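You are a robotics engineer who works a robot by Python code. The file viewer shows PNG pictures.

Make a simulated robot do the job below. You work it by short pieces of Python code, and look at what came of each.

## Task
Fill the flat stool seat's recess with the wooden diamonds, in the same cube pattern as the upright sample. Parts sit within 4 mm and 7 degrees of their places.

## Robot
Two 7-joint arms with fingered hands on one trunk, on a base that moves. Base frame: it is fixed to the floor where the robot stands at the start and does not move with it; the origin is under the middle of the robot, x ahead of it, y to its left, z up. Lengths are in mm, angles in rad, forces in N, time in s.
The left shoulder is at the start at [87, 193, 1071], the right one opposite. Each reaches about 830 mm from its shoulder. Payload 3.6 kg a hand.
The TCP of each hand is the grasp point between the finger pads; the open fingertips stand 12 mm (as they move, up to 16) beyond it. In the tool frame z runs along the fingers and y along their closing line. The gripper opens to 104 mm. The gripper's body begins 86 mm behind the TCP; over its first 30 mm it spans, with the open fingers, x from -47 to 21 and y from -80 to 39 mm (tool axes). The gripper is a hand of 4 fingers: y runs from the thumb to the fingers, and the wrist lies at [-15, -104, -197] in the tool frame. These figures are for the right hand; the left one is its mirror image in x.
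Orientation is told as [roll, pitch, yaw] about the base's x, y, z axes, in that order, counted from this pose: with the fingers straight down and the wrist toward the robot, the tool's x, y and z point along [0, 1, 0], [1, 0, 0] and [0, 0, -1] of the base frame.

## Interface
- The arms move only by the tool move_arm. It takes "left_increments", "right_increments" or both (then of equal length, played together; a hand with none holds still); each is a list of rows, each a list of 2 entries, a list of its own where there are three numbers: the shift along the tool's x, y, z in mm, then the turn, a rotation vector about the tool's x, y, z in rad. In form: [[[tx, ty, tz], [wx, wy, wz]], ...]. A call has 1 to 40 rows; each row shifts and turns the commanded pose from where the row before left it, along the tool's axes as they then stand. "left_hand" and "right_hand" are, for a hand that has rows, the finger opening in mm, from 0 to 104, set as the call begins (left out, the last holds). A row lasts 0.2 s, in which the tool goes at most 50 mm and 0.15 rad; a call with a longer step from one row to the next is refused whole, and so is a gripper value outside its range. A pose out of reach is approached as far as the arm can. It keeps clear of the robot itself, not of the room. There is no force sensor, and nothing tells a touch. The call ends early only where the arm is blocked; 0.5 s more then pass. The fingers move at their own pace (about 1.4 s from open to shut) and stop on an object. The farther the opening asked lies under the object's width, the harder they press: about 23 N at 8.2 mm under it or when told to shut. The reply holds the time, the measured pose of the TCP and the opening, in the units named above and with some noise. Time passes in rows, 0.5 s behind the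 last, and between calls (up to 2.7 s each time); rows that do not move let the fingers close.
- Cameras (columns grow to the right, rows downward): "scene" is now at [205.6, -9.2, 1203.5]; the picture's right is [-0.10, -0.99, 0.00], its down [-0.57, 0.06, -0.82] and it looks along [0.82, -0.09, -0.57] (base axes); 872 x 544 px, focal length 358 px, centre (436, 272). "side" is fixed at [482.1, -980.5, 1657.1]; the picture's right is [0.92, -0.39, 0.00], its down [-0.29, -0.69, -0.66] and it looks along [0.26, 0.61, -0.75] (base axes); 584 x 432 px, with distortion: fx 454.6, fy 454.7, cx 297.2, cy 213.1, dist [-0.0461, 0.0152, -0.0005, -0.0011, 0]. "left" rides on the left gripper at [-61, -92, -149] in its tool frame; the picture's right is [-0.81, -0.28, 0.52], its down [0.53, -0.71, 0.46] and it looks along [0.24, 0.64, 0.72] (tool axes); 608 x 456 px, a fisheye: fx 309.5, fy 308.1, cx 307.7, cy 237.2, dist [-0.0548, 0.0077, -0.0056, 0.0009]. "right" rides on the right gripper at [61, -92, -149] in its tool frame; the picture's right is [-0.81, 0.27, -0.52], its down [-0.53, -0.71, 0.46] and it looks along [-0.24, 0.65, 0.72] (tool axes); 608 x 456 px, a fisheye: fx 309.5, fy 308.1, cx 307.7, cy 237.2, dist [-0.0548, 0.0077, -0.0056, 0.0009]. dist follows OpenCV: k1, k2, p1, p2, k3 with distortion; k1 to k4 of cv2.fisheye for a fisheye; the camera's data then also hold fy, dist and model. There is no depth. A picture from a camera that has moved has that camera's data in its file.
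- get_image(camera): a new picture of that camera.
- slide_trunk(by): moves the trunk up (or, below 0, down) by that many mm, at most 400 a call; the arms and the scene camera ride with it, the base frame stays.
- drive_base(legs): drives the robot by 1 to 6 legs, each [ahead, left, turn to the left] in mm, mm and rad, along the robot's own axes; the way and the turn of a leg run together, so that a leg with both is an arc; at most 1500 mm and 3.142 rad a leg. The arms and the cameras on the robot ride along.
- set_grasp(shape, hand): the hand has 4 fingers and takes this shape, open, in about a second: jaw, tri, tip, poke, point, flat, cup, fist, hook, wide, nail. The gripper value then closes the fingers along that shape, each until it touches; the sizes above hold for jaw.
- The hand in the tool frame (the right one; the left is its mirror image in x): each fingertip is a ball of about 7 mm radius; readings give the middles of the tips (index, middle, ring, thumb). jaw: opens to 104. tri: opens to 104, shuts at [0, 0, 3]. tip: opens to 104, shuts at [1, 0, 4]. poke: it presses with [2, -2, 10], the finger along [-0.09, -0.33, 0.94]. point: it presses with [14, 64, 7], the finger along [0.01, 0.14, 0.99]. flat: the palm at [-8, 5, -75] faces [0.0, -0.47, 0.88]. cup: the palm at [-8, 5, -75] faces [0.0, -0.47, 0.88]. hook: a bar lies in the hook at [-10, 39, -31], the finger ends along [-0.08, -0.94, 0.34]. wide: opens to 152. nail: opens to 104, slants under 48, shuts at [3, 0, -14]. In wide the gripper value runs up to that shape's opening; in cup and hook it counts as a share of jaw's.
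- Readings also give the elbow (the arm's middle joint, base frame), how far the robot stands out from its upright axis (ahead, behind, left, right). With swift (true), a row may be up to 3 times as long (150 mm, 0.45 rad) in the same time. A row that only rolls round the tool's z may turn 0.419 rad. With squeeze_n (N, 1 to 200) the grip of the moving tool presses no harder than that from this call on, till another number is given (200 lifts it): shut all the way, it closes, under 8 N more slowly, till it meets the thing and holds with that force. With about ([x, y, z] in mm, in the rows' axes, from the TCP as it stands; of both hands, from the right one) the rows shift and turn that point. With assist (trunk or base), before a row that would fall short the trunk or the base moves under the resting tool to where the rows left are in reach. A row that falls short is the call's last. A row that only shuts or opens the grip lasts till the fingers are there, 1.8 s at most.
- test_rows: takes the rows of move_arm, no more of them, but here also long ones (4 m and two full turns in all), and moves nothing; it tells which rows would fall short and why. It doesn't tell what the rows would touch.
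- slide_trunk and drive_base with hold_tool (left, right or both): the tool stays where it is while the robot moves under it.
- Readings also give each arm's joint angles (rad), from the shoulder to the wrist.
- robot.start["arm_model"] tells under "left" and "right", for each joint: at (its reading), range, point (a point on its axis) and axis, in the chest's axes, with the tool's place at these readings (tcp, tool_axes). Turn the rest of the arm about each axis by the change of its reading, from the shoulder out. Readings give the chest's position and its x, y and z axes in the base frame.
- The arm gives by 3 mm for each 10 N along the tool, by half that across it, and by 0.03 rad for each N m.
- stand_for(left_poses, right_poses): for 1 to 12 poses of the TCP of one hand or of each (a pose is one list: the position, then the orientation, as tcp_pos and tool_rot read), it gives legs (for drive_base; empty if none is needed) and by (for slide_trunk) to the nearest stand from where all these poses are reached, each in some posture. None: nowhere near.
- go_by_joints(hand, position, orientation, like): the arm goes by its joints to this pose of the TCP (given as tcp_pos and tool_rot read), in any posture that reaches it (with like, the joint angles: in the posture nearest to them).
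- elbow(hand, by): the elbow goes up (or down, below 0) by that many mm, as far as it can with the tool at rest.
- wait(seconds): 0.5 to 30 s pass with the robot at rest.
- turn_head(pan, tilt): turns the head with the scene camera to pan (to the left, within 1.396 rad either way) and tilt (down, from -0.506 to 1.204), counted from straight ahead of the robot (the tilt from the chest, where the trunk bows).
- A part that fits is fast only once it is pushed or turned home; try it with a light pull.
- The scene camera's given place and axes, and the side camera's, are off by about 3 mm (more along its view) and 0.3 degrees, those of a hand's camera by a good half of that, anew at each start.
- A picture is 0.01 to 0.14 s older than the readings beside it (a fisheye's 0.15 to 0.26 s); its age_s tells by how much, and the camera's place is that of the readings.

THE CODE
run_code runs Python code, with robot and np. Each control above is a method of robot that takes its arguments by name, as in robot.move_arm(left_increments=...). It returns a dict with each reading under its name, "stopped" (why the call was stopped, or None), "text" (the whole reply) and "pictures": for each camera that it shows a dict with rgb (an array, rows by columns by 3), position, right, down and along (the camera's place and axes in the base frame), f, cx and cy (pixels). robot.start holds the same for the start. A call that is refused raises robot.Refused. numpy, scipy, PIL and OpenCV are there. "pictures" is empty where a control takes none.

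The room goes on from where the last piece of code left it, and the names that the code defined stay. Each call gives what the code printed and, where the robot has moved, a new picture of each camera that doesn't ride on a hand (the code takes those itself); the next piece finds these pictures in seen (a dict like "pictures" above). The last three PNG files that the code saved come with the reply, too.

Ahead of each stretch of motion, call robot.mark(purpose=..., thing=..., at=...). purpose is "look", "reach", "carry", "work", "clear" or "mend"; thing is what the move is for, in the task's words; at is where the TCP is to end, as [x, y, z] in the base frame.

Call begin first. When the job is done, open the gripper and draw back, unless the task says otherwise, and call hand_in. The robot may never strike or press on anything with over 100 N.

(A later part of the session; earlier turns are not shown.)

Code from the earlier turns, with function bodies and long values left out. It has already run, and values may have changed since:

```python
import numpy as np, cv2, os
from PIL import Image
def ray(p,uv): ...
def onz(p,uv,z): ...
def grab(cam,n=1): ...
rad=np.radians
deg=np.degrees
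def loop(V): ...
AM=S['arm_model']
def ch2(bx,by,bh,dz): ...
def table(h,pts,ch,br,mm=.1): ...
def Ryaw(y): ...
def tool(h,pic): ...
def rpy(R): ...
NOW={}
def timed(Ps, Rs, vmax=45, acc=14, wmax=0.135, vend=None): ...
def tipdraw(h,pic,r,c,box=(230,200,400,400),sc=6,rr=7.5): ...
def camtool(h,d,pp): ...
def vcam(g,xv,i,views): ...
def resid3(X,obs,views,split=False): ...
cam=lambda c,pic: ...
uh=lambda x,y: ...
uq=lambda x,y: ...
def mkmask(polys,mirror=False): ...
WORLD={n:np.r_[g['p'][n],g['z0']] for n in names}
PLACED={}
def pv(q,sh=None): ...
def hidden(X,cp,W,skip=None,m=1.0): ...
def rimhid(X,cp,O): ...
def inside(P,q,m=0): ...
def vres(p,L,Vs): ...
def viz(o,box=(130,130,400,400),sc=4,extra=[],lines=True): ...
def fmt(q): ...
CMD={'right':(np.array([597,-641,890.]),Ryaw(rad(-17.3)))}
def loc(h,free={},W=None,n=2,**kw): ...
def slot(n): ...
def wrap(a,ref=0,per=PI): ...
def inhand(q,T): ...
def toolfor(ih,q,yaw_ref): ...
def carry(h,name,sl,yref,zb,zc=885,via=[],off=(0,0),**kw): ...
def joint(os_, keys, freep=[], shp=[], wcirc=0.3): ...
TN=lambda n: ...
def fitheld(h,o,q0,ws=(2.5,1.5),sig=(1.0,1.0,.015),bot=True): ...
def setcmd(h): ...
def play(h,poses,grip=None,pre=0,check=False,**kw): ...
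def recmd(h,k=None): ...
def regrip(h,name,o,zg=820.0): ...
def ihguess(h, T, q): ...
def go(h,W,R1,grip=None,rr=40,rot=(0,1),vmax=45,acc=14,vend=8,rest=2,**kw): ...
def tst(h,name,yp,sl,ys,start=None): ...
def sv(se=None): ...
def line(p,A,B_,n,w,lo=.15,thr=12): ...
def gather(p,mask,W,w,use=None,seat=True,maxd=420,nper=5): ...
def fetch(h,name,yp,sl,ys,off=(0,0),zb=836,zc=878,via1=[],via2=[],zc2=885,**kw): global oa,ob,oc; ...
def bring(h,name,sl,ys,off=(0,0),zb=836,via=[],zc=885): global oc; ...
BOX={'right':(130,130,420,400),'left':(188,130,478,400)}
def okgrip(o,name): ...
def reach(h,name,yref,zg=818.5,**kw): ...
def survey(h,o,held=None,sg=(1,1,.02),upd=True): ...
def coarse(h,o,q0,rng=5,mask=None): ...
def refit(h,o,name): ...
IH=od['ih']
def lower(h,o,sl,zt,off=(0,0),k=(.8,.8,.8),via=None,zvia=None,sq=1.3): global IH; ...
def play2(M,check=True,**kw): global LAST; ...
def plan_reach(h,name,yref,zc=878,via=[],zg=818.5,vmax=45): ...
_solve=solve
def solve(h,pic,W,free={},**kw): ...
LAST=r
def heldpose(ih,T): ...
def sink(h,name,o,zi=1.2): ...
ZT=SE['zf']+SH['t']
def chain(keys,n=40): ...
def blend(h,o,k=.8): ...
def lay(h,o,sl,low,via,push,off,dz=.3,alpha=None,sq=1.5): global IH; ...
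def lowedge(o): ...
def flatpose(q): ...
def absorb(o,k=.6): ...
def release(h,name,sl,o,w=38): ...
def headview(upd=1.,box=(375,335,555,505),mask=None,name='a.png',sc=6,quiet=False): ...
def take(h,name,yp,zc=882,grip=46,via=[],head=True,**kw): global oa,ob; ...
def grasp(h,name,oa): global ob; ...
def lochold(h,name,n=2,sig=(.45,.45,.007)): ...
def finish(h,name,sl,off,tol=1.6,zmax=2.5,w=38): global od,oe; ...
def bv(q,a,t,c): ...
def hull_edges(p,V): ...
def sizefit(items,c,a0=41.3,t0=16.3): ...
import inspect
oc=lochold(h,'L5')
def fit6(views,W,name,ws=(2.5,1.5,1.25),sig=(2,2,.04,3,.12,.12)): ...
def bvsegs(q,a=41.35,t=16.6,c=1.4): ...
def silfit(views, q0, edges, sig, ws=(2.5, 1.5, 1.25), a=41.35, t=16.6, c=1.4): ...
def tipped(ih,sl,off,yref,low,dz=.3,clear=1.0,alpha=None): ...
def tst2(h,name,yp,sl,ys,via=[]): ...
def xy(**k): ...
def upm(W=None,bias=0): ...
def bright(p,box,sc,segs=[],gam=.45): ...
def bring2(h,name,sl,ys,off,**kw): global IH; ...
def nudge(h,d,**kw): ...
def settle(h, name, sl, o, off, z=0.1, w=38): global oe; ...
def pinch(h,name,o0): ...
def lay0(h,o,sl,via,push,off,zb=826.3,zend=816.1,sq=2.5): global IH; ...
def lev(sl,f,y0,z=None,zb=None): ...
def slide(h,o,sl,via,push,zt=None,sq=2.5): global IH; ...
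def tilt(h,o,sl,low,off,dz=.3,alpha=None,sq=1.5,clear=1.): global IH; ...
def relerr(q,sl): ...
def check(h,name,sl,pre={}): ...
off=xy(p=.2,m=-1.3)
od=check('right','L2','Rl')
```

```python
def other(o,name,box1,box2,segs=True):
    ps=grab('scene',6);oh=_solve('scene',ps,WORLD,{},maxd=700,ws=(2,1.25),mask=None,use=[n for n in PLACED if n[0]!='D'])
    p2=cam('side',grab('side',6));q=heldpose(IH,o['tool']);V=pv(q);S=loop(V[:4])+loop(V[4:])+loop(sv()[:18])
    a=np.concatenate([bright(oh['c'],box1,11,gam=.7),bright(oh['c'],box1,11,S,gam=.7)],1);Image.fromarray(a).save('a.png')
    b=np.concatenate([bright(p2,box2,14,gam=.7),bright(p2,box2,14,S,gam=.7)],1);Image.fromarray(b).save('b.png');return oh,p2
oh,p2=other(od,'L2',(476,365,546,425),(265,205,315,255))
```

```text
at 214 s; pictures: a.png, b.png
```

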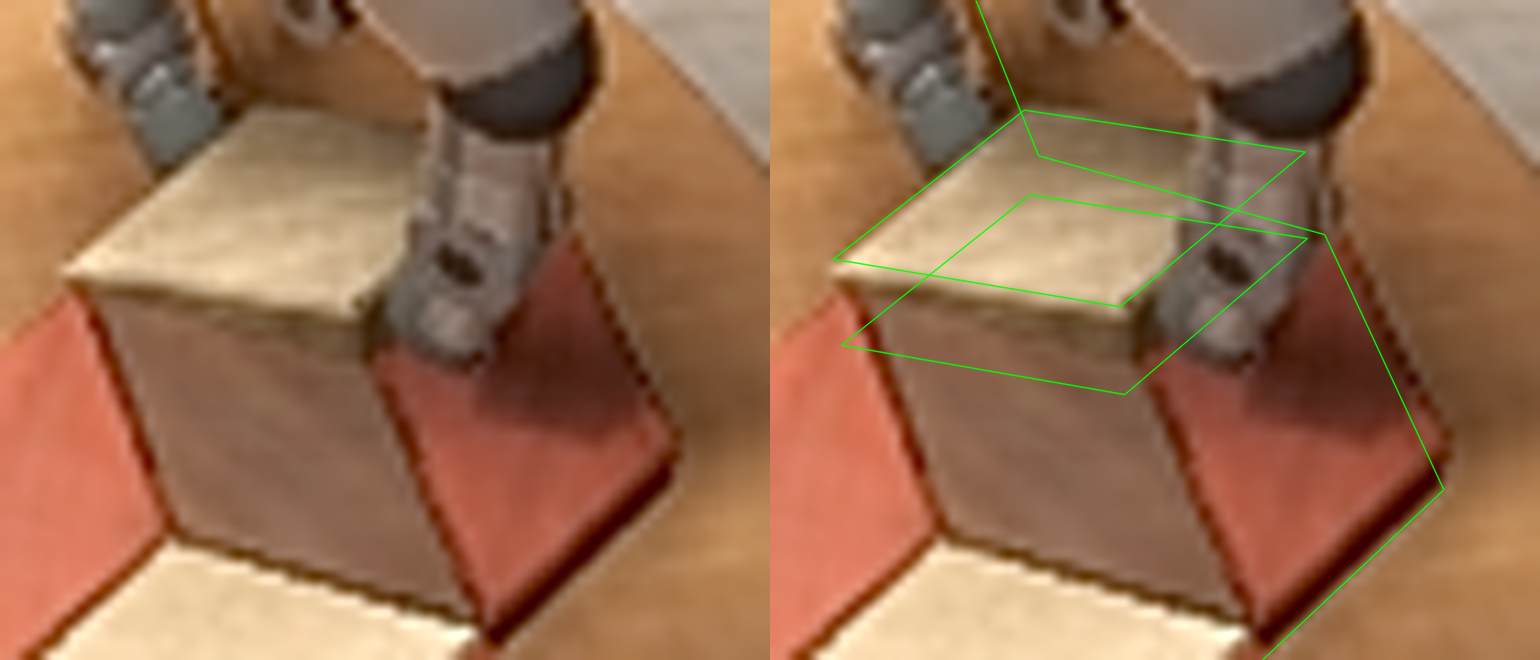

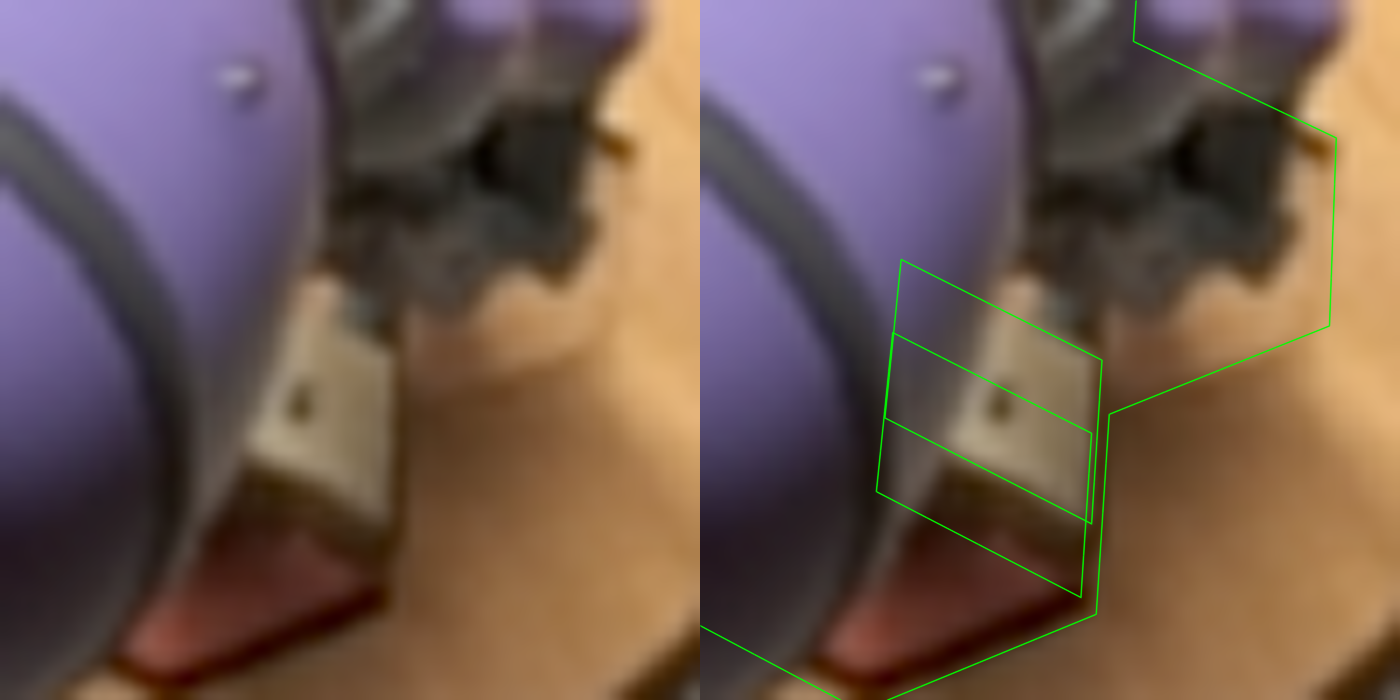

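```python
od['held']=heldpose(IH,od['tool'])
oe=release('right','L2','Rl',od,38);NOW['right']=oe['tool']
def after(h,name,box1,box2):
    ps=grab('scene',6);oh=_solve('scene',ps,WORLD,{},maxd=700,ws=(2,1.25),mask=None,use=[n for n in PLACED if n[0]!='D' and n!=name])
    p2=cam('side',grab('side',6));S=loop(pv(WORLD[name])[:4])
    a=np.concatenate([bright(oh['c'],box1,11,gam=.7),bright(oh['c'],box1,11,S,gam=.7)],1);Image.fromarray(a).save('a.png')
    Image.fromarray(bright(oe['c'],BOX[h],3.4,gam=.6)).save('c.png')
    b=np.concatenate([bright(p2,box2,14,gam=.7),bright(p2,box2,14,S,gam=.7)],1);Image.fromarray(b).save('b.png')
after('right','L2',(476,365,546,425),(265,205,315,255))
```

```text
right tcp [ 719.9 -356.2  840.5] rpy [-0.   11.16 34.24] vs aim [-0.   0.6  0.1] [-0.02 -0.08 -0.01] vs cmd [ 0.1 -0.1  0.3] d [ 1.   0.8 -0.2] rms 0.35 334 {'seat': 106} {}
   released L2 Rl [ 721.4 -356.    97.1  815.9] 24 0.28 err [2.7 2.2] 2.8 moved (tool x,y) [-1.3  4.1] 36.2 [-0.2, 25.9, 4.6] [0.1, -24.7, 3.4]
    {'NRr': [-0.0, -0.8], 'NRd': [-1.2, -1.1], 'NLr': [-1.2, -0.5], 'NRl': [-0.6, -1.2], 'Rd': [0.4, -1.2], 'Rr': [0.8, -1.6], 'H0r': [-0.2, -1.0], 'NLd': [-1.5, 0.3], 'NLl': [-1.3, 0.3], 'H0d': [0.7, -0.8], 'Lr': [-0.0, -1.1], 'Ll': [0.3, -1.0], 'Rl': [2.7, 2.2]}
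at 214 s; pictures: scene, side, a.png, c.png, b.png
```

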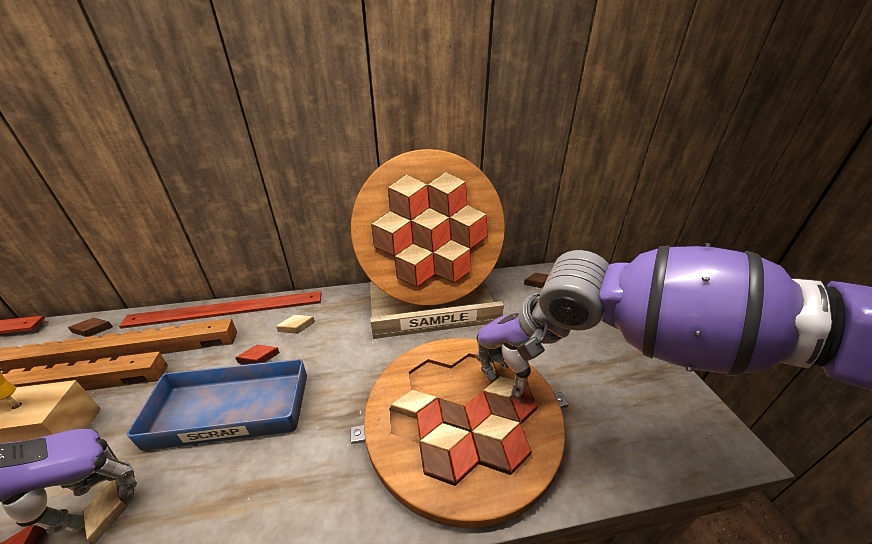

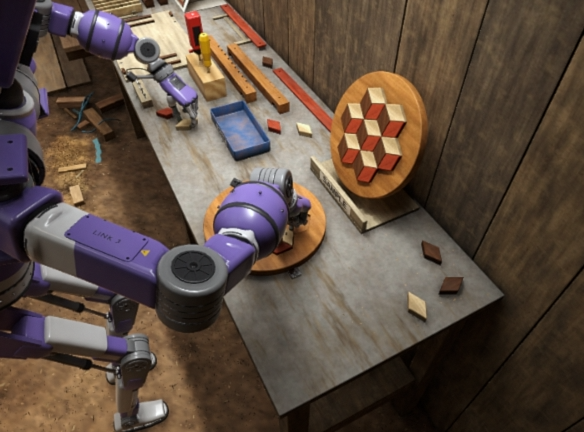

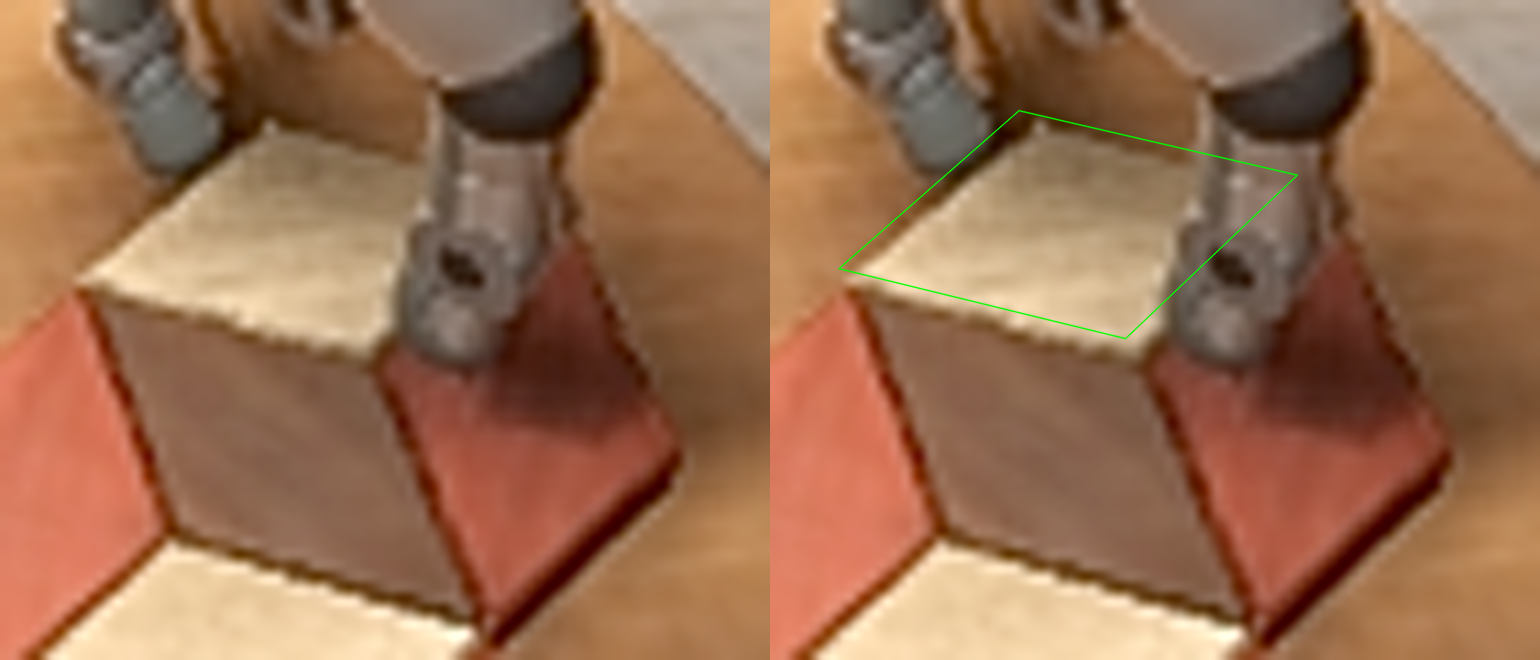

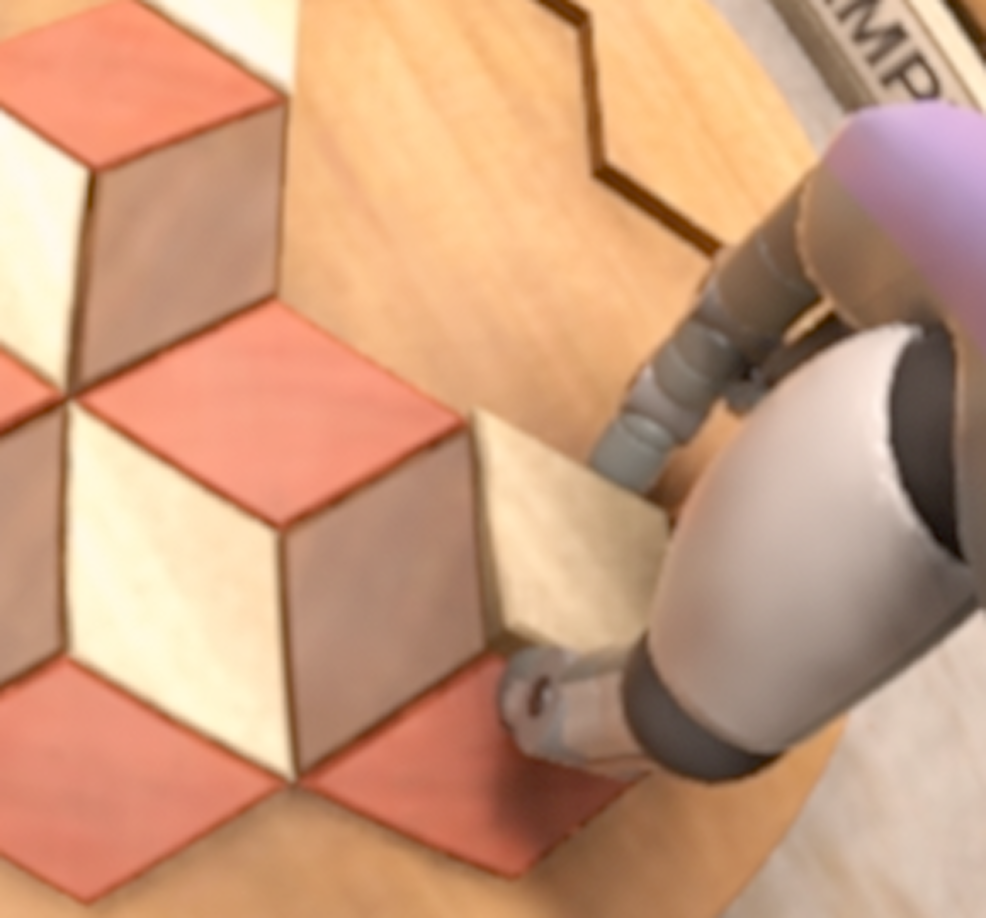

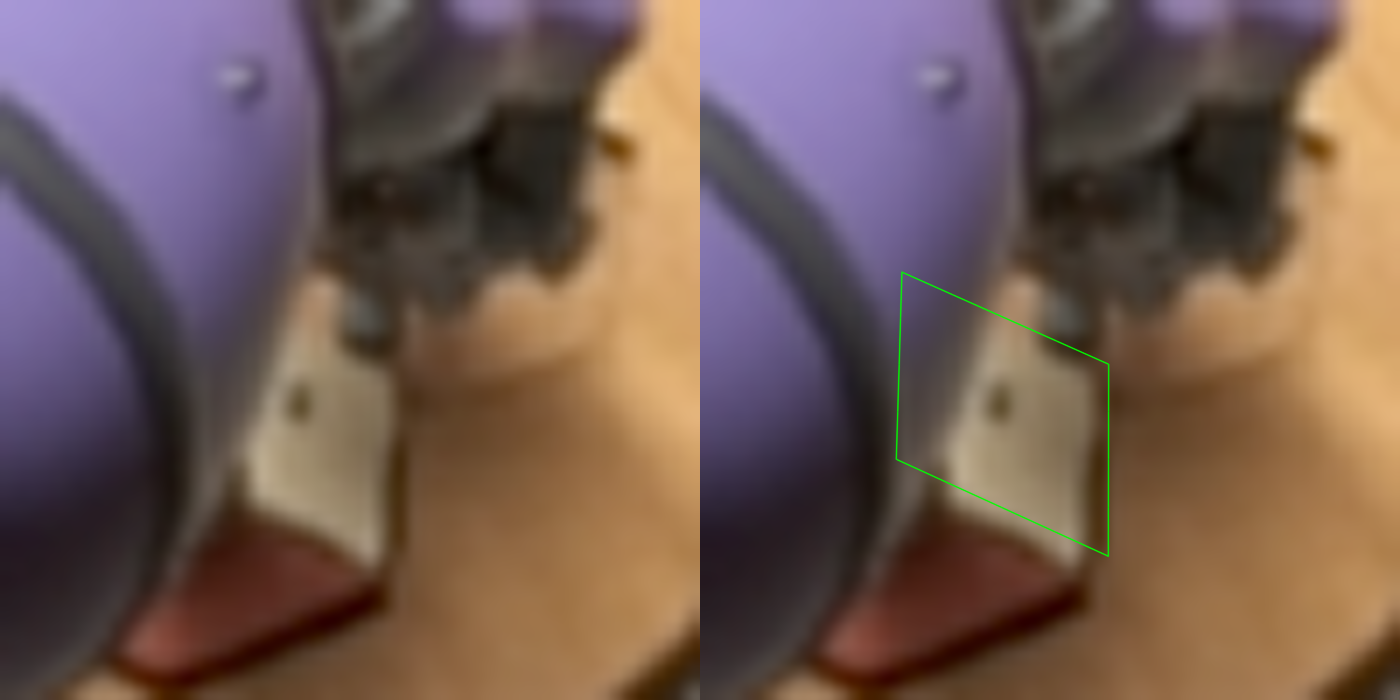

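```python
WORLD['L2'][:3]=slot('Rl')[:3]+[*xy(p=0,m=0),0]
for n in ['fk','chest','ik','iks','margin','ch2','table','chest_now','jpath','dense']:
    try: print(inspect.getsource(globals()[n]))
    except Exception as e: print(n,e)
am=robot.start['arm_model'];print({h:[j['range'] for j in am[h]['joints']] if 'joints' in am[h] else list(am[h].keys()) for h in am if h in('left','right')})
print(LAST['text'])
```

```text
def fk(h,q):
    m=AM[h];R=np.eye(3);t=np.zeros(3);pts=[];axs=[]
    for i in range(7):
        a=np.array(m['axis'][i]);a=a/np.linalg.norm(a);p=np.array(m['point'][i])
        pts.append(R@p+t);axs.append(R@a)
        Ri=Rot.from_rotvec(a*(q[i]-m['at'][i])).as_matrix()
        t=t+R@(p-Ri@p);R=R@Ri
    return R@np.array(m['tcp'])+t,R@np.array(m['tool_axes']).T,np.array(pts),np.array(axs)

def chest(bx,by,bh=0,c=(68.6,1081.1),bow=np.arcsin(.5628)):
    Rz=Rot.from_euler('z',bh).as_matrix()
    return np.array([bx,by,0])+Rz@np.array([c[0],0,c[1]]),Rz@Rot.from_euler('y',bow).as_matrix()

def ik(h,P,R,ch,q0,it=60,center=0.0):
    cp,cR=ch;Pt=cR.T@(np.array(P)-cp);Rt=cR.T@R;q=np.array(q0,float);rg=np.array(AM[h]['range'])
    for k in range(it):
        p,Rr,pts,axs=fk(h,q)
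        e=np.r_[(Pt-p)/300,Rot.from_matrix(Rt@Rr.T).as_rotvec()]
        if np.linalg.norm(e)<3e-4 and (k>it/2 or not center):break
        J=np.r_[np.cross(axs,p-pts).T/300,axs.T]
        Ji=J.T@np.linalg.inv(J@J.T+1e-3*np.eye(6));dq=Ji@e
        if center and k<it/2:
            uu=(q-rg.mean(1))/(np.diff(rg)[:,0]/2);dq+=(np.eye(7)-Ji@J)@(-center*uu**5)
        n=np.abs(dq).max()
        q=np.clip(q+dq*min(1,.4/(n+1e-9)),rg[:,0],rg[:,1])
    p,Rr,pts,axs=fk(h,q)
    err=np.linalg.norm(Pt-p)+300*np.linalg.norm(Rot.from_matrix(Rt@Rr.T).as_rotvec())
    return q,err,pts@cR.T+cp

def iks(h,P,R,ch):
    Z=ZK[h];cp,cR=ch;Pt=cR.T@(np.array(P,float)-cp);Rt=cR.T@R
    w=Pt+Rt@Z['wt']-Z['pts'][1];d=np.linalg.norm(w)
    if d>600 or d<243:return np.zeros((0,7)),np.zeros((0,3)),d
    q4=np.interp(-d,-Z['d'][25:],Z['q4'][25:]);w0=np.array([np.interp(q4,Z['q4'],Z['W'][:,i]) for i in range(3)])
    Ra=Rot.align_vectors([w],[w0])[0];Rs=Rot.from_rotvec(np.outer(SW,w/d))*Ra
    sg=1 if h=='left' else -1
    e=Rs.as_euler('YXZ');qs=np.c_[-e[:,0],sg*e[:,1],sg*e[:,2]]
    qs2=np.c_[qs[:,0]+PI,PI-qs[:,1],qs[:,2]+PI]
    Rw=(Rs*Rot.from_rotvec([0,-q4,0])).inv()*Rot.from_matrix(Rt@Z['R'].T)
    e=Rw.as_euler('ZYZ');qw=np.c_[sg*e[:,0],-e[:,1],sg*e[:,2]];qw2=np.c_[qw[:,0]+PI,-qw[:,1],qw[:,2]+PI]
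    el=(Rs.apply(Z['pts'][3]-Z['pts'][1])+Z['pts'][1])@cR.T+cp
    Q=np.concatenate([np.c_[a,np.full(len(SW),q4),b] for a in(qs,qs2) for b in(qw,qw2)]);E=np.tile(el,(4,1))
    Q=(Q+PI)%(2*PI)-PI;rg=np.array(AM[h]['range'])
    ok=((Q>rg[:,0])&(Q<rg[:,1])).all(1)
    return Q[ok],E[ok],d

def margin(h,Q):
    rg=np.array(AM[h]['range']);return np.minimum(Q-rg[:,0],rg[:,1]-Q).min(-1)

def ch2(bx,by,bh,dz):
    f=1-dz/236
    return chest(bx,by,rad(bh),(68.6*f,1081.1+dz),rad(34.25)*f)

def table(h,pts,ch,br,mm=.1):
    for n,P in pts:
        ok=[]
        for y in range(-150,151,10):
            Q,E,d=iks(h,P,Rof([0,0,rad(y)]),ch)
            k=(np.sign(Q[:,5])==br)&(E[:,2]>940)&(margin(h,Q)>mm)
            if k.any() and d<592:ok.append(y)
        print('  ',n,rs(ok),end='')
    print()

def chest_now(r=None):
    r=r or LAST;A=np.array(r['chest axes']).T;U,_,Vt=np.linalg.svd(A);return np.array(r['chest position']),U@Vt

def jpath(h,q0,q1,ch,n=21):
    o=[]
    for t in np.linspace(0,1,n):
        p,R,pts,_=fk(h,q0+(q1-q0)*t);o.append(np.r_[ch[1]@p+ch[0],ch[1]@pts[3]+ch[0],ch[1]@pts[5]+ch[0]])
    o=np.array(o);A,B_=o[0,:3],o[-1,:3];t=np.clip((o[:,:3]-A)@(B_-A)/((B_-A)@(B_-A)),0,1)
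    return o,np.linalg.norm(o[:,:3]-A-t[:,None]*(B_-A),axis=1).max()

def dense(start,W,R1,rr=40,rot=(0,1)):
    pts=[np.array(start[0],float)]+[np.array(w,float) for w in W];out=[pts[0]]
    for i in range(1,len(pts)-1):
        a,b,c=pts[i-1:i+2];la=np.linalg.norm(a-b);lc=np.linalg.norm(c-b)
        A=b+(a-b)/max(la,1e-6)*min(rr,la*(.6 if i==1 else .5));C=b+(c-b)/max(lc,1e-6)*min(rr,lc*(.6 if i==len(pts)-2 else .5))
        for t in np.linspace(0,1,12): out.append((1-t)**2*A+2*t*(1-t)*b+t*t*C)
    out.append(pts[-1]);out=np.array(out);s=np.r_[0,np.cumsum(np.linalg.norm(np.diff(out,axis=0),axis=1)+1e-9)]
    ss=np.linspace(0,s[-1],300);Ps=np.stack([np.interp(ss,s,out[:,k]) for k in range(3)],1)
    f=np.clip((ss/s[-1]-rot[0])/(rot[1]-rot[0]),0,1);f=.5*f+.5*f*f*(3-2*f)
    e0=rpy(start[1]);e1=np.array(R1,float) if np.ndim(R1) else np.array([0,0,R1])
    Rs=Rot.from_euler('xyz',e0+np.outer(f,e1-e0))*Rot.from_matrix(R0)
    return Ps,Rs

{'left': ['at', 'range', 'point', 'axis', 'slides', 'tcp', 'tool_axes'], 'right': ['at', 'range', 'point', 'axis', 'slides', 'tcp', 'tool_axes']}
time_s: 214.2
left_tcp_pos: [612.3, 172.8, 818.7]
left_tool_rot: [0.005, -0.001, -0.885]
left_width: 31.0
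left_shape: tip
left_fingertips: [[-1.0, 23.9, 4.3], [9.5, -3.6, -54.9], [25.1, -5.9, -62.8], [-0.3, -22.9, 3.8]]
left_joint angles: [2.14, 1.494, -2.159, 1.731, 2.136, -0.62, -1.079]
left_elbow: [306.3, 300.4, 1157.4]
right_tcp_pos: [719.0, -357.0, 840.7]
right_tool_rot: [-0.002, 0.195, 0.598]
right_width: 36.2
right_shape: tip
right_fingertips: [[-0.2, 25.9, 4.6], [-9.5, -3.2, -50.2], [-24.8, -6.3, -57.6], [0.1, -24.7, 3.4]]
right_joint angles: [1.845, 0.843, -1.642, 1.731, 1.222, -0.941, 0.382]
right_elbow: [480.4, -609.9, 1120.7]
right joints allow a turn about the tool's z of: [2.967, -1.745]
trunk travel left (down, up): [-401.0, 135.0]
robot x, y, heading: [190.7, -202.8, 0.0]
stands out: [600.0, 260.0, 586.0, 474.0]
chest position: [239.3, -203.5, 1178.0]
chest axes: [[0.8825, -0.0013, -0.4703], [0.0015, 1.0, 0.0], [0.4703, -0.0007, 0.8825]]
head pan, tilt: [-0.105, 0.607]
at 214 s; pictures: none, as the robot has not moved
```

```python
print(np.round(AM['left']['range'],2).tolist())
def P3(n,z=819): return (n,np.r_[WORLD[n][:2],z])
def S3(n,z=840): return (n,np.r_[slot(n)[:2],z])
for st in [(290,-300,0,100),(290,-300,0,50),(290,-300,0,0),(310,-260,0,50),(320,-220,0,50),(310,-150,0,50),(310,-70,0,50),(310,-70,0,0)]:
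    print(st);ch=ch2(*st)
    table('right',[P3('D1'),P3('D2'),P3('L1'),S3('FRd'),S3('Ld'),S3('FLd'),S3('FRl'),S3('FLl')],ch,-1)
    table('left',[P3('R7'),P3('L7'),P3('D7'),P3('R5'),S3('FRr'),S3('FLd'),S3('Ld'),S3('FLl'),S3('FRl')],ch,-1)
```

```text
[[-1.15, 2.97], [-0.4, 2.57], [-2.57, 2.57], [0.03, 2.51], [-2.86, 2.86], [-2.01, 2.01], [-3.0, 3.0]]
(290, -300, 0, 100)
   D1 [[-20, 0]]   D2 [[-30, 0]]   L1 [[-100, 60]]   FRd [[-150, -140], [-80, 150]]   Ld [[-150, -140], [-60, 150]]   FLd [[-80, 150]]   FRl [[-150, -150], [-100, 150]]   FLl [[-100, 150]]
   R7 [[-80, 130]]   L7 [[-50, 90]]   D7 []   R5 [[-150, 150]]   FRr [[-150, 80], [140, 150]]   FLd [[-150, 80], [130, 150]]   Ld [[-150, 60], [110, 150]]   FLl [[-150, 90], [150, 150]]   FRl [[-150, 100]]
(290, -300, 0, 50)
   D1 [[-50, 30]]   D2 [[-60, 20]]   L1 [[-110, 70]]   FRd [[-150, -130], [-80, 150]]   Ld [[-150, -130], [-60, 150]]   FLd [[-150, -130], [-80, 150]]   FRl [[-150, -140], [-100, 150]]   FLl [[-90, 150]]
   R7 [[-90, 150]]   L7 [[-60, 100]]   D7 []   R5 [[-150, 150]]   FRr [[-150, 80], [130, 150]]   FLd [[-150, 70], [130, 150]]   Ld [[-150, -50], [40, 50], [110, 150]]   FLl [[-150, 90], [140, 150]]   FRl [[-150, 90], [140, 150]]
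(290, -300, 0, 0)
   D1 [[-60, 40]]   D2 [[-70, 30]]   L1 [[-130, 80]]   FRd [[-150, -130], [-100, 150]]   Ld [[-150, -120], [-50, 150]]   FLd [[-150, -130], [-80, 150]]   FRl [[-150, -140], [-100, 150]]   FLl [[-150, -140], [-90, 150]]
   R7 [[-110, 150]]   L7 [[-70, 110]]   D7 []   R5 [[-150, 150]]   FRr [[-150, 90], [130, 150]]   FLd [[-150, 90], [120, 150]]   Ld [[-150, -70], [50, 50], [100, 150]]   FLl [[-150, 90], [130, 150]]   FRl [[-150, 100], [140, 150]]
(310, -260, 0, 50)
   D1 [[-60, 30]]   D2 [[-70, 20]]   L1 [[-120, 70]]   FRd [[-150, -120], [-70, 150]]   Ld [[-150, -100], [-50, 150]]   FLd [[-150, -120], [-70, 150]]   FRl [[-150, -130], [-80, 150]]   FLl [[-150, -130], [-90, 150]]
   R7 [[-120, 150]]   L7 [[-80, 110]]   D7 []   R5 [[-150, 150]]   FRr [[-150, 70], [130, 150]]   FLd [[-150, 70], [120, 150]]   Ld [[-150, -60], [30, 50], [100, 150]]   FLl [[-150, 90], [130, 150]]   FRl [[-150, 80], [140, 150]]
(320, -220, 0, 50)
   D1 [[-70, 30]]   D2 [[-70, 20]]   L1 [[-120, 60]]   FRd [[-150, -120], [-70, 150]]   Ld [[-150, -90], [-40, 10], [50, 150]]   FLd [[-150, -110], [-70, 150]]   FRl [[-150, -130], [-80, 150]]   FLl [[-150, -130], [-80, 150]]
   R7 [[-150, 130], [150, 150]]   L7 [[-90, 120]]   D7 []   R5 [[-150, 30], [100, 150]]   FRr [[-150, 60]]   FLd [[-150, 70], [110, 150]]   Ld [[-150, -70], [20, 40], [90, 150]]   FLl [[-150, 80], [130, 150]]   FRl [[-150, 80]]
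(310, -150, 0, 50)
   D1 [[-60, 10]]   D2 [[-50, -20]]   L1 [[-110, 30]]   FRd [[-150, -130], [-70, 150]]   Ld [[-150, -100], [-50, -30], [60, 150]]   FLd [[-150, -120], [-70, 150]]   FRl [[-150, -140], [-90, 150]]   FLl [[-150, -130], [-80, 150]]
   R7 [[-150, 120]]   L7 [[-100, 100]]   D7 []   R5 [[-150, -10], [130, 150]]   FRr [[-150, 20]]   FLd [[-150, 70], [120, 150]]   Ld [[-150, 40], [100, 150]]   FLl [[-150, 80]]   FRl [[-140, 30]]
(310, -70, 0, 50)
   D1 [[-40, -30]]   D2 []   L1 [[-90, 0]]   FRd [[-150, -140], [-90, 150]]   Ld [[-150, -100], [60, 150]]   FLd [[-150, -130], [-70, -10], [10, 150]]   FRl [[-150, -150], [-100, 150]]   FLl [[-150, -140], [-80, 150]]
   R7 [[-150, 120]]   L7 [[-100, 90]]   D7 [[-10, 80]]   R5 [[-150, -50], [140, 150]]   FRr [[-110, -30]]   FLd [[-150, 30]]   Ld [[-150, 40], [150, 150]]   FLl [[-140, 30]]   FRl [[-110, -10]]
(310, -70, 0, 0)
   D1 [[-60, 0]]   D2 []   L1 [[-100, 10]]   FRd [[-150, -140], [-90, -50], [20, 150]]   Ld [[-150, -100], [80, 150]]   FLd [[-150, -130], [-70, -40], [40, 150]]   FRl [[-150, -150], [-100, 150]]   FLl [[-150, -140], [-90, 150]]
   R7 [[-150, 110]]   L7 [[-110, 100]]   D7 [[-20, 90]]   R5 [[-150, -60], [150, 150]]   FRr [[-120, -30]]   FLd [[-150, 30]]   Ld [[-150, 40], [140, 150]]   FLl [[-150, 30]]   FRl [[-120, -10]]
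at 214 s; pictures: none, as the robot has not moved
```

```python
p2=cam('side',grab('side',6))
Image.fromarray(bright(p2,(0,150,420,432),3,gam=.6)).save('a.png')
print(robot.start['text'])
def ony(p,uv,y):
    d=np.ravel(ray(p,np.array(uv,float)));t=(y-p['position'][1])/d[1];return np.round(p['position']+t*d)
for uv in [(137,385),(135,295),(168,410),(150,360)]:
    print(uv,[ony(p2,uv,y).tolist() for y in(-400,-330,-260,-140,-70)],np.round(onz(p2,np.array(uv,float),40)))
```

```text
time_s: 0.0
left_tcp_pos: [565.8, 56.3, 1100.0]
left_tool_rot: [0.0, -0.001, -0.001]
left_width: 103.6
left_shape: jaw
left_fingertips: [[-7.0, 57.2, 3.2], [10.7, 59.4, 3.9], [28.1, 59.8, 0.4], [0.0, -58.9, 1.7]]
left_joint angles: [2.225, 0.339, -0.871, 1.63, 0.986, -2.011, 0.956]
left_elbow: [385.8, 275.9, 1106.2]
right_tcp_pos: [475.3, -307.7, 1077.8]
right_tool_rot: [-0.001, -0.002, 0.001]
right_width: 103.4
right_shape: jaw
right_fingertips: [[5.5, 57.7, 2.4], [-11.4, 60.1, 4.3], [-28.4, 59.6, 0.6], [0.0, -58.1, 2.0]]
right_joint angles: [1.894, 1.08, -0.445, 2.002, -1.833, 1.96, -2.501]
right_elbow: [246.9, -461.4, 1053.6]
trunk travel left (down, up): [-300.0, 236.0]
robot x, y, heading: [1.2, 2.1, 0.0]
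stands out: [641.0, 284.0, 350.0, 540.0]
chest position: [69.8, 0.2, 1081.1]
chest axes: [[0.8266, 0.0, -0.5628], [0.0, 1.0, 0.0], [0.5628, 0.0, 0.8266]]
head pan, tilt: [-0.105, 0.607]
(137, 385) [[272.0, -400.0, 464.0], [246.0, -330.0, 319.0], [220.0, -260.0, 175.0], [177.0, -140.0, -73.0], [151.0, -70.0, -218.0]] [ 197. -195.   40.]
(135, 295) [[370.0, -400.0, 853.0], [357.0, -330.0, 756.0], [343.0, -260.0, 658.0], [320.0, -140.0, 492.0], [306.0, -70.0, 394.0]] [257. 185.  40.]
(168, 410) [[303.0, -400.0, 228.0], [282.0, -330.0, 55.0], [260.0, -260.0, -119.0], [223.0, -140.0, -415.0], [201.0, -70.0, -589.0]] [ 280. -324.   40.]
(150, 360) [[332.0, -400.0, 569.0], [314.0, -330.0, 437.0], [295.0, -260.0, 306.0], [264.0, -140.0, 80.0], [246.0, -70.0, -52.0]] [ 259. -119.   40.]
at 214 s; pictures: a.png
```

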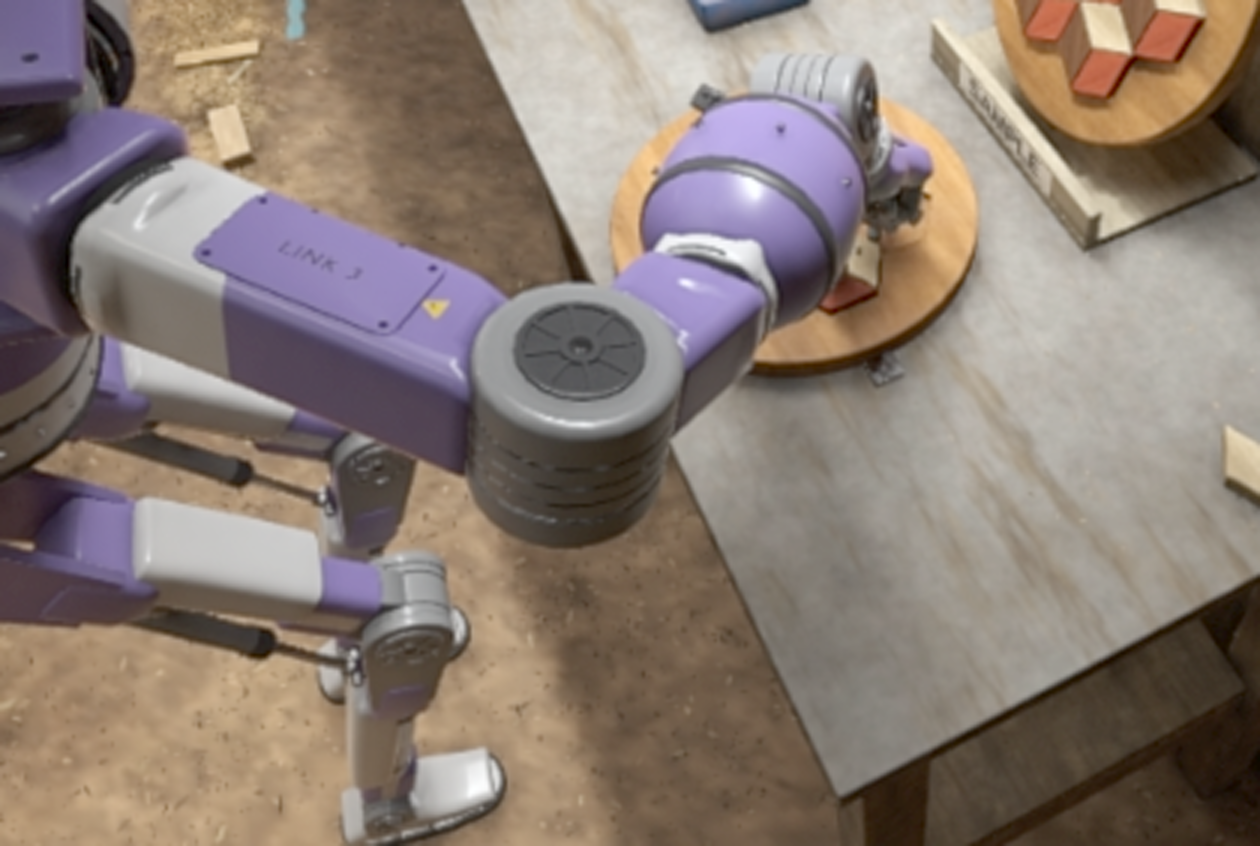

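```python
h='right';recmd(h);NOW[h]=CMD[h];P=NOW[h][0];T_=(885,-557,930)
robot.mark(purpose='clear',thing=TN('L2'),at=list(T_))
r=go(h,[(P[0],P[1],885),T_],rad(-52),46,rr=40,rot=(.08,1),check=True,rest=1)
print(r['right_elbow'],r['right_joint angles'])
_=headview();print(upm(bias=.6))
```

```text
[530.9, -549.7, 1151.1] [1.998, 0.616, -1.585, 0.956, 0.929, -1.318, 1.36]
   head: NRr [ 0.1 -1.7] -0.7 (20,0.23); NRd [-0.8 -1.4] -1.3 (19,0.52); NLr [-0.5 -1. ] -0.1 (20,0.34); NRl [ 0.1 -1.2] 1.1 (20,0.12); Rd [ 2.1 -1. ] -1.5 (15,0.34); Rr [ 0.5 -1.6] -0.2 (20,0.19); H0r [ 0.5 -1.2] 0.2 (20,0.29); NLd [-2.3 -0.4] -0.8 (15,0.29); NLl [-0.4 -0.2] 0.5 (20,0.09); H0d [ 0.8 -1.4] -0.6 (20,0.41); Lr [ 0.3 -1.5] -1.3 (24,0.41); Ll [ 0.5 -1.3] 0.2 (25,0.09); Rl [0.1 0.7] 0.8 (20,0.12)
NRr u-1.6 p-1.4 m0.3 r-0.7; NRd u-1.3 p-2.0 m-0.7 r-1.3; NLr u-0.9 p-1.5 m-0.6 r-0.1; NRl u-1.2 p-1.1 m0.1 r1.1; Rd u-1.1 p0.7 m1.8 r-1.5; Rr u-1.6 p-0.9 m0.6 r-0.2; H0r u-1.2 p-0.7 m0.4 r0.2; NLd u-0.2 p-2.6 m-2.5 r-0.8; NLl u-0.1 p-1.0 m-0.9 r0.5; H0d u-1.4 p-0.6 m0.8 r-0.6; Lr u-1.5 p-1.1 m0.4 r-1.3; Ll u-1.3 p-0.8 m0.5 r0.2; Rl u0.7 p-0.0 m-0.8 r0.8
at 218 s; pictures: scene, side, a.png
```

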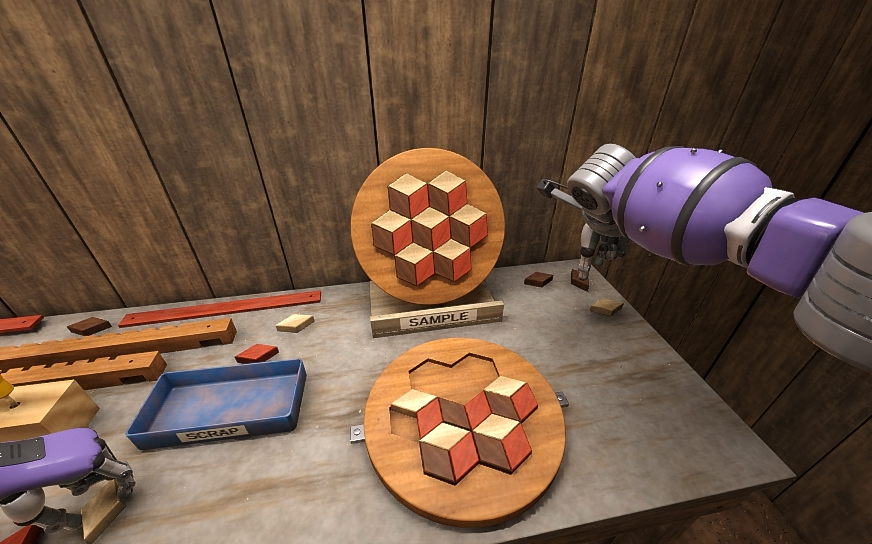

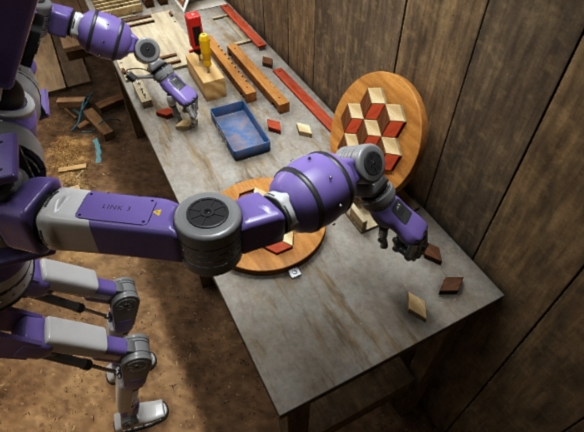

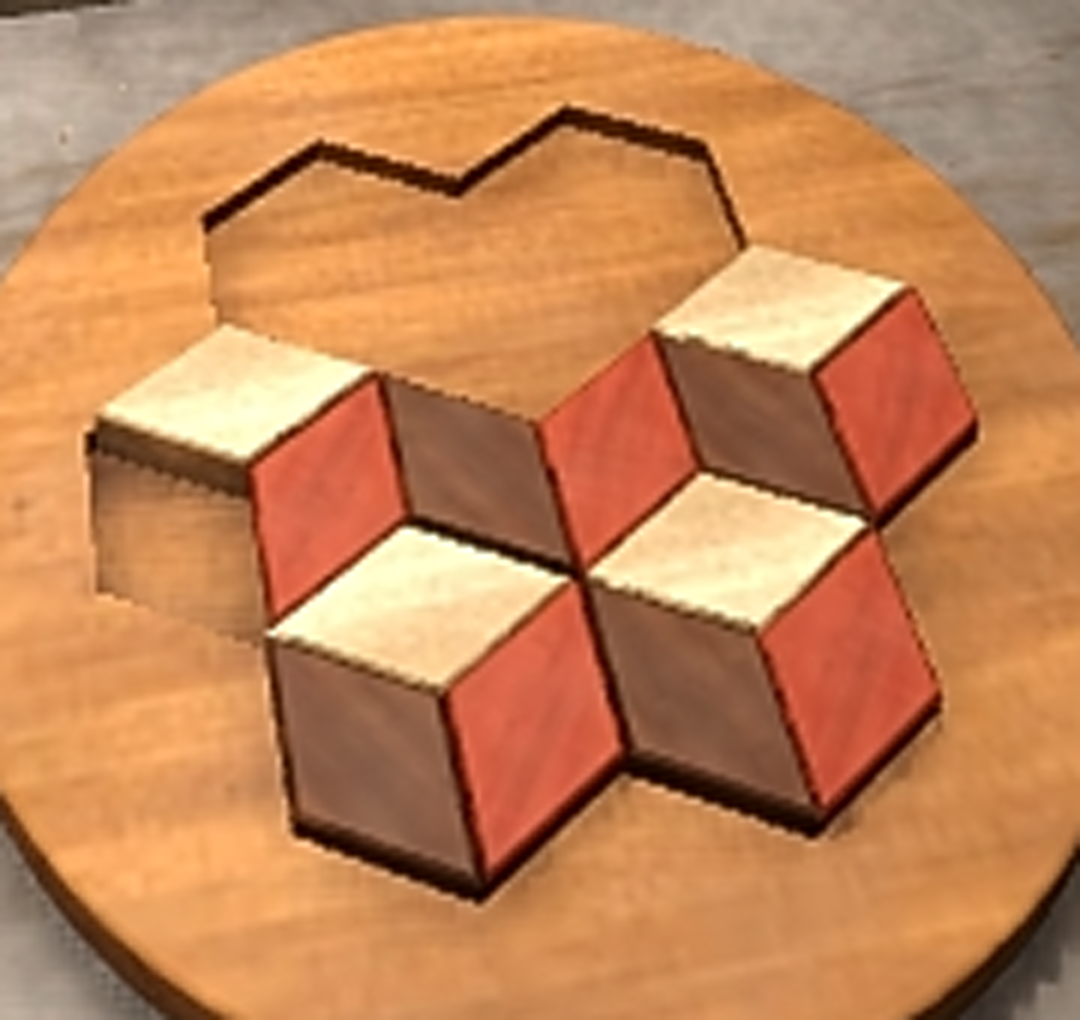

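```python
def fixdark():
    for n,d in (('D5',xy(u=-1.2,m=-.4)),('D6',xy(u=0,m=-1.3)),('D4',xy(u=-1.3,m=0))):WORLD[n][:3]=slot(PLACED[n])[:3]+[*d,0]
fixdark()
bring2('left','L6','H0l',34,xy(p=3.5,m=4),zc=882)
```

```text
elbow [559.9, -58.5, 1091.4] [1.822, -0.056, -1.655, 1.354, 0.777, -1.758, 2.033]
left tcp [ 718.9 -285.4  853.1] rpy [ 0.18  0.01 35.59] vs aim [ 0.4 -0.  -0.7] [0.18 0.01 0.15] d [-1.5  1.2 -0.4] rms 0.36 291
   held [ 717.9 -285.6   94.1  835.8   -0.1   -0.1] slip [-0.1  0.2 -0.3] 30 0.48 w 31.0 [0.2, 22.4, 3.6] [1.3, -22.8, 3.0]
   hover err [4.7 0.1] -0.2
    NRr u-1.8 p-1.8 m0.0 r-0.8; NRd u-1.5 p-2.5 m-1.0 r0.1; NLr u-0.3 p-1.5 m-1.2 r0.3; NRl u-0.9 p-1.0 m-0.1 r1.0; Rd u-0.6 p-1.9 m-1.3 r-0.5; Rr u-0.4 p0.2 m0.6 r0.6; H0r u-0.6 p-0.6 m-0.0 r0.2; NLd u0.3 p-2.0 m-2.3 r0.1; NLl u0.8 p-0.8 m-1.5 r0.2; H0d u-0.6 p0.2 m0.7 r-0.8; Lr u-1.5 p-0.3 m1.1 r-1.2; Ll u-1.3 p-0.3 m1.0 r0.2; Rl u0.8 p0.2 m-0.6 r0.5
at 222 s; pictures: scene, side, b.png
```

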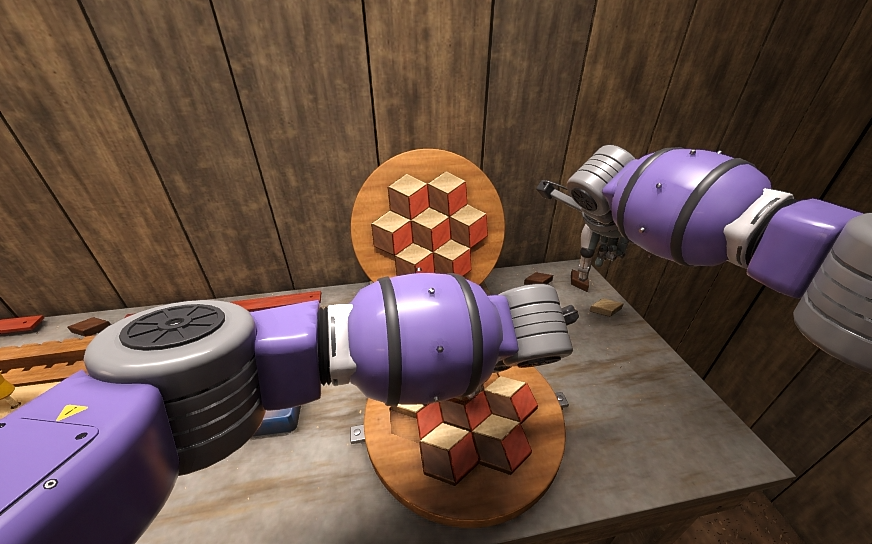

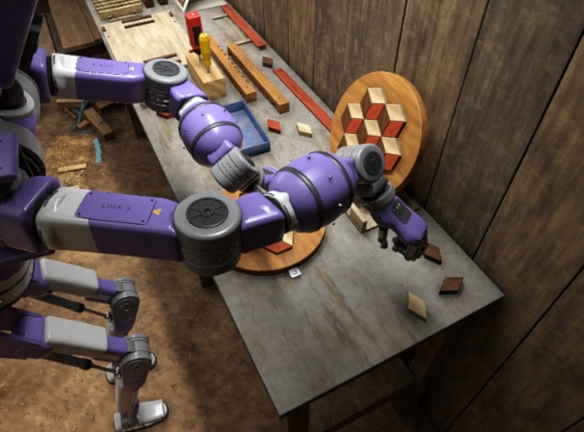

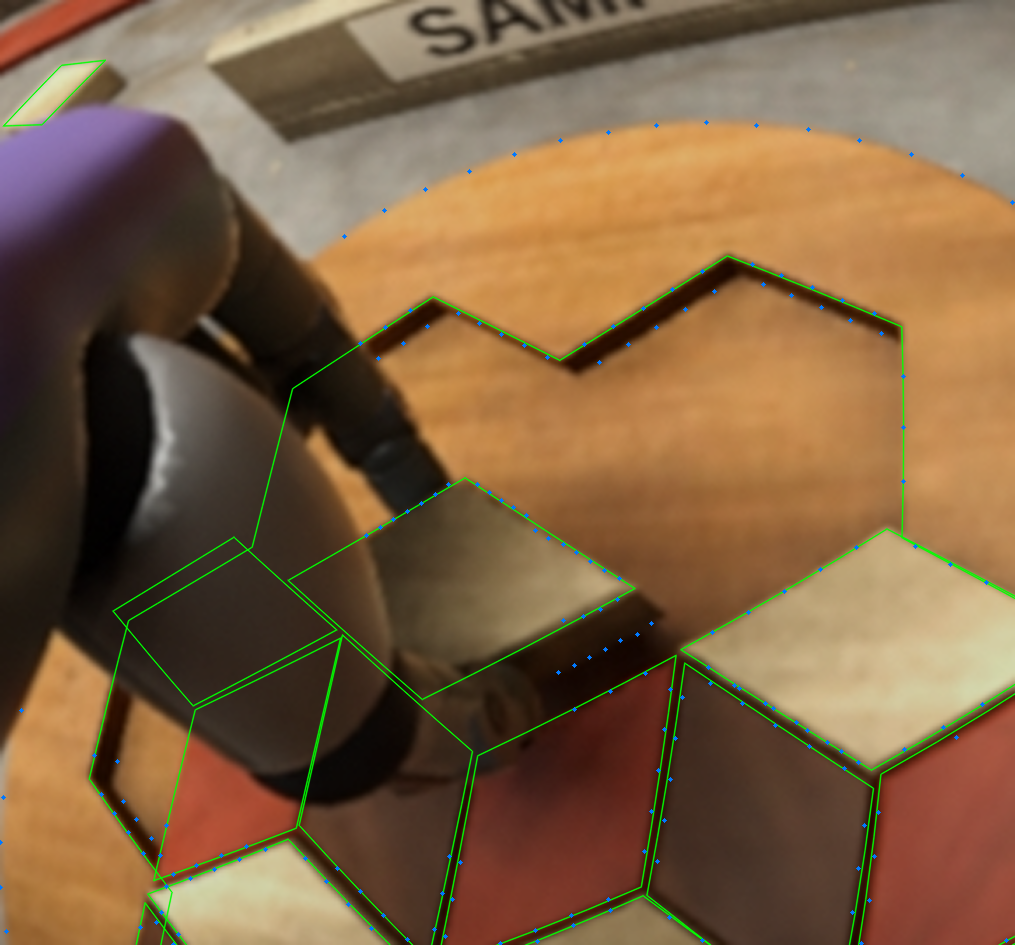

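```python
off=xy(p=-.1,m=-.9)
lay('left',oc,'H0l','index',via=xy(p=3.3,m=3.8),push=xy(p=-1.9,m=-2.0),off=off,dz=.8)
od=check('left','L6','H0l')
```

```text
tilt 16.8 low finger at 820.5
left tcp [ 718.  -282.2  839. ] rpy [ 0.55 16.3  35.8 ] vs aim [-0.4 -0.7  0.8] [ 0.1  -0.45 -0.05] d [-0.1  0.9 -1.4] rms 0.35 280
   held [ 717.1 -282.6   94.4  822.    -9.3   13.3] slip [ 0.3 -0.1  0.2] 36 0.42 w 32.2 [0.1, 23.8, 4.0] [0.7, -23.9, 3.5]
   held u2.8 p4.9 m2.1 r0.1 | lands u0.1 p-0.4 m-0.5 r0.1 corners [ 1.8  1.9 11.6 11.7]
    NRr u-0.6 p-1.6 m-1.1 r-0.1; NRd u-1.5 p-2.2 m-0.7 r0.1; NLr u-0.5 p-1.5 m-1.1 r0.1; NRl u-1.4 p-1.2 m0.1 r1.1; Rd u-0.5 p-1.6 m-1.0 r-0.4; Rr u-1.5 p-0.8 m0.7 r0.2; H0r u-0.9 p-0.4 m0.5 r0.7; NLd u0.2 p-1.7 m-1.9 r-0.1; NLl u0.4 p-0.9 m-1.3 r0.3; H0d u-0.9 p-0.1 m0.8 r-0.9; Lr u-1.1 p-0.6 m0.5 r-1.3; Ll u-1.3 p-0.3 m1.0 r0.2; Rl u0.5 p0.2 m-0.3 r0.6
at 225 s; pictures: scene, side, b.png, c.png
```

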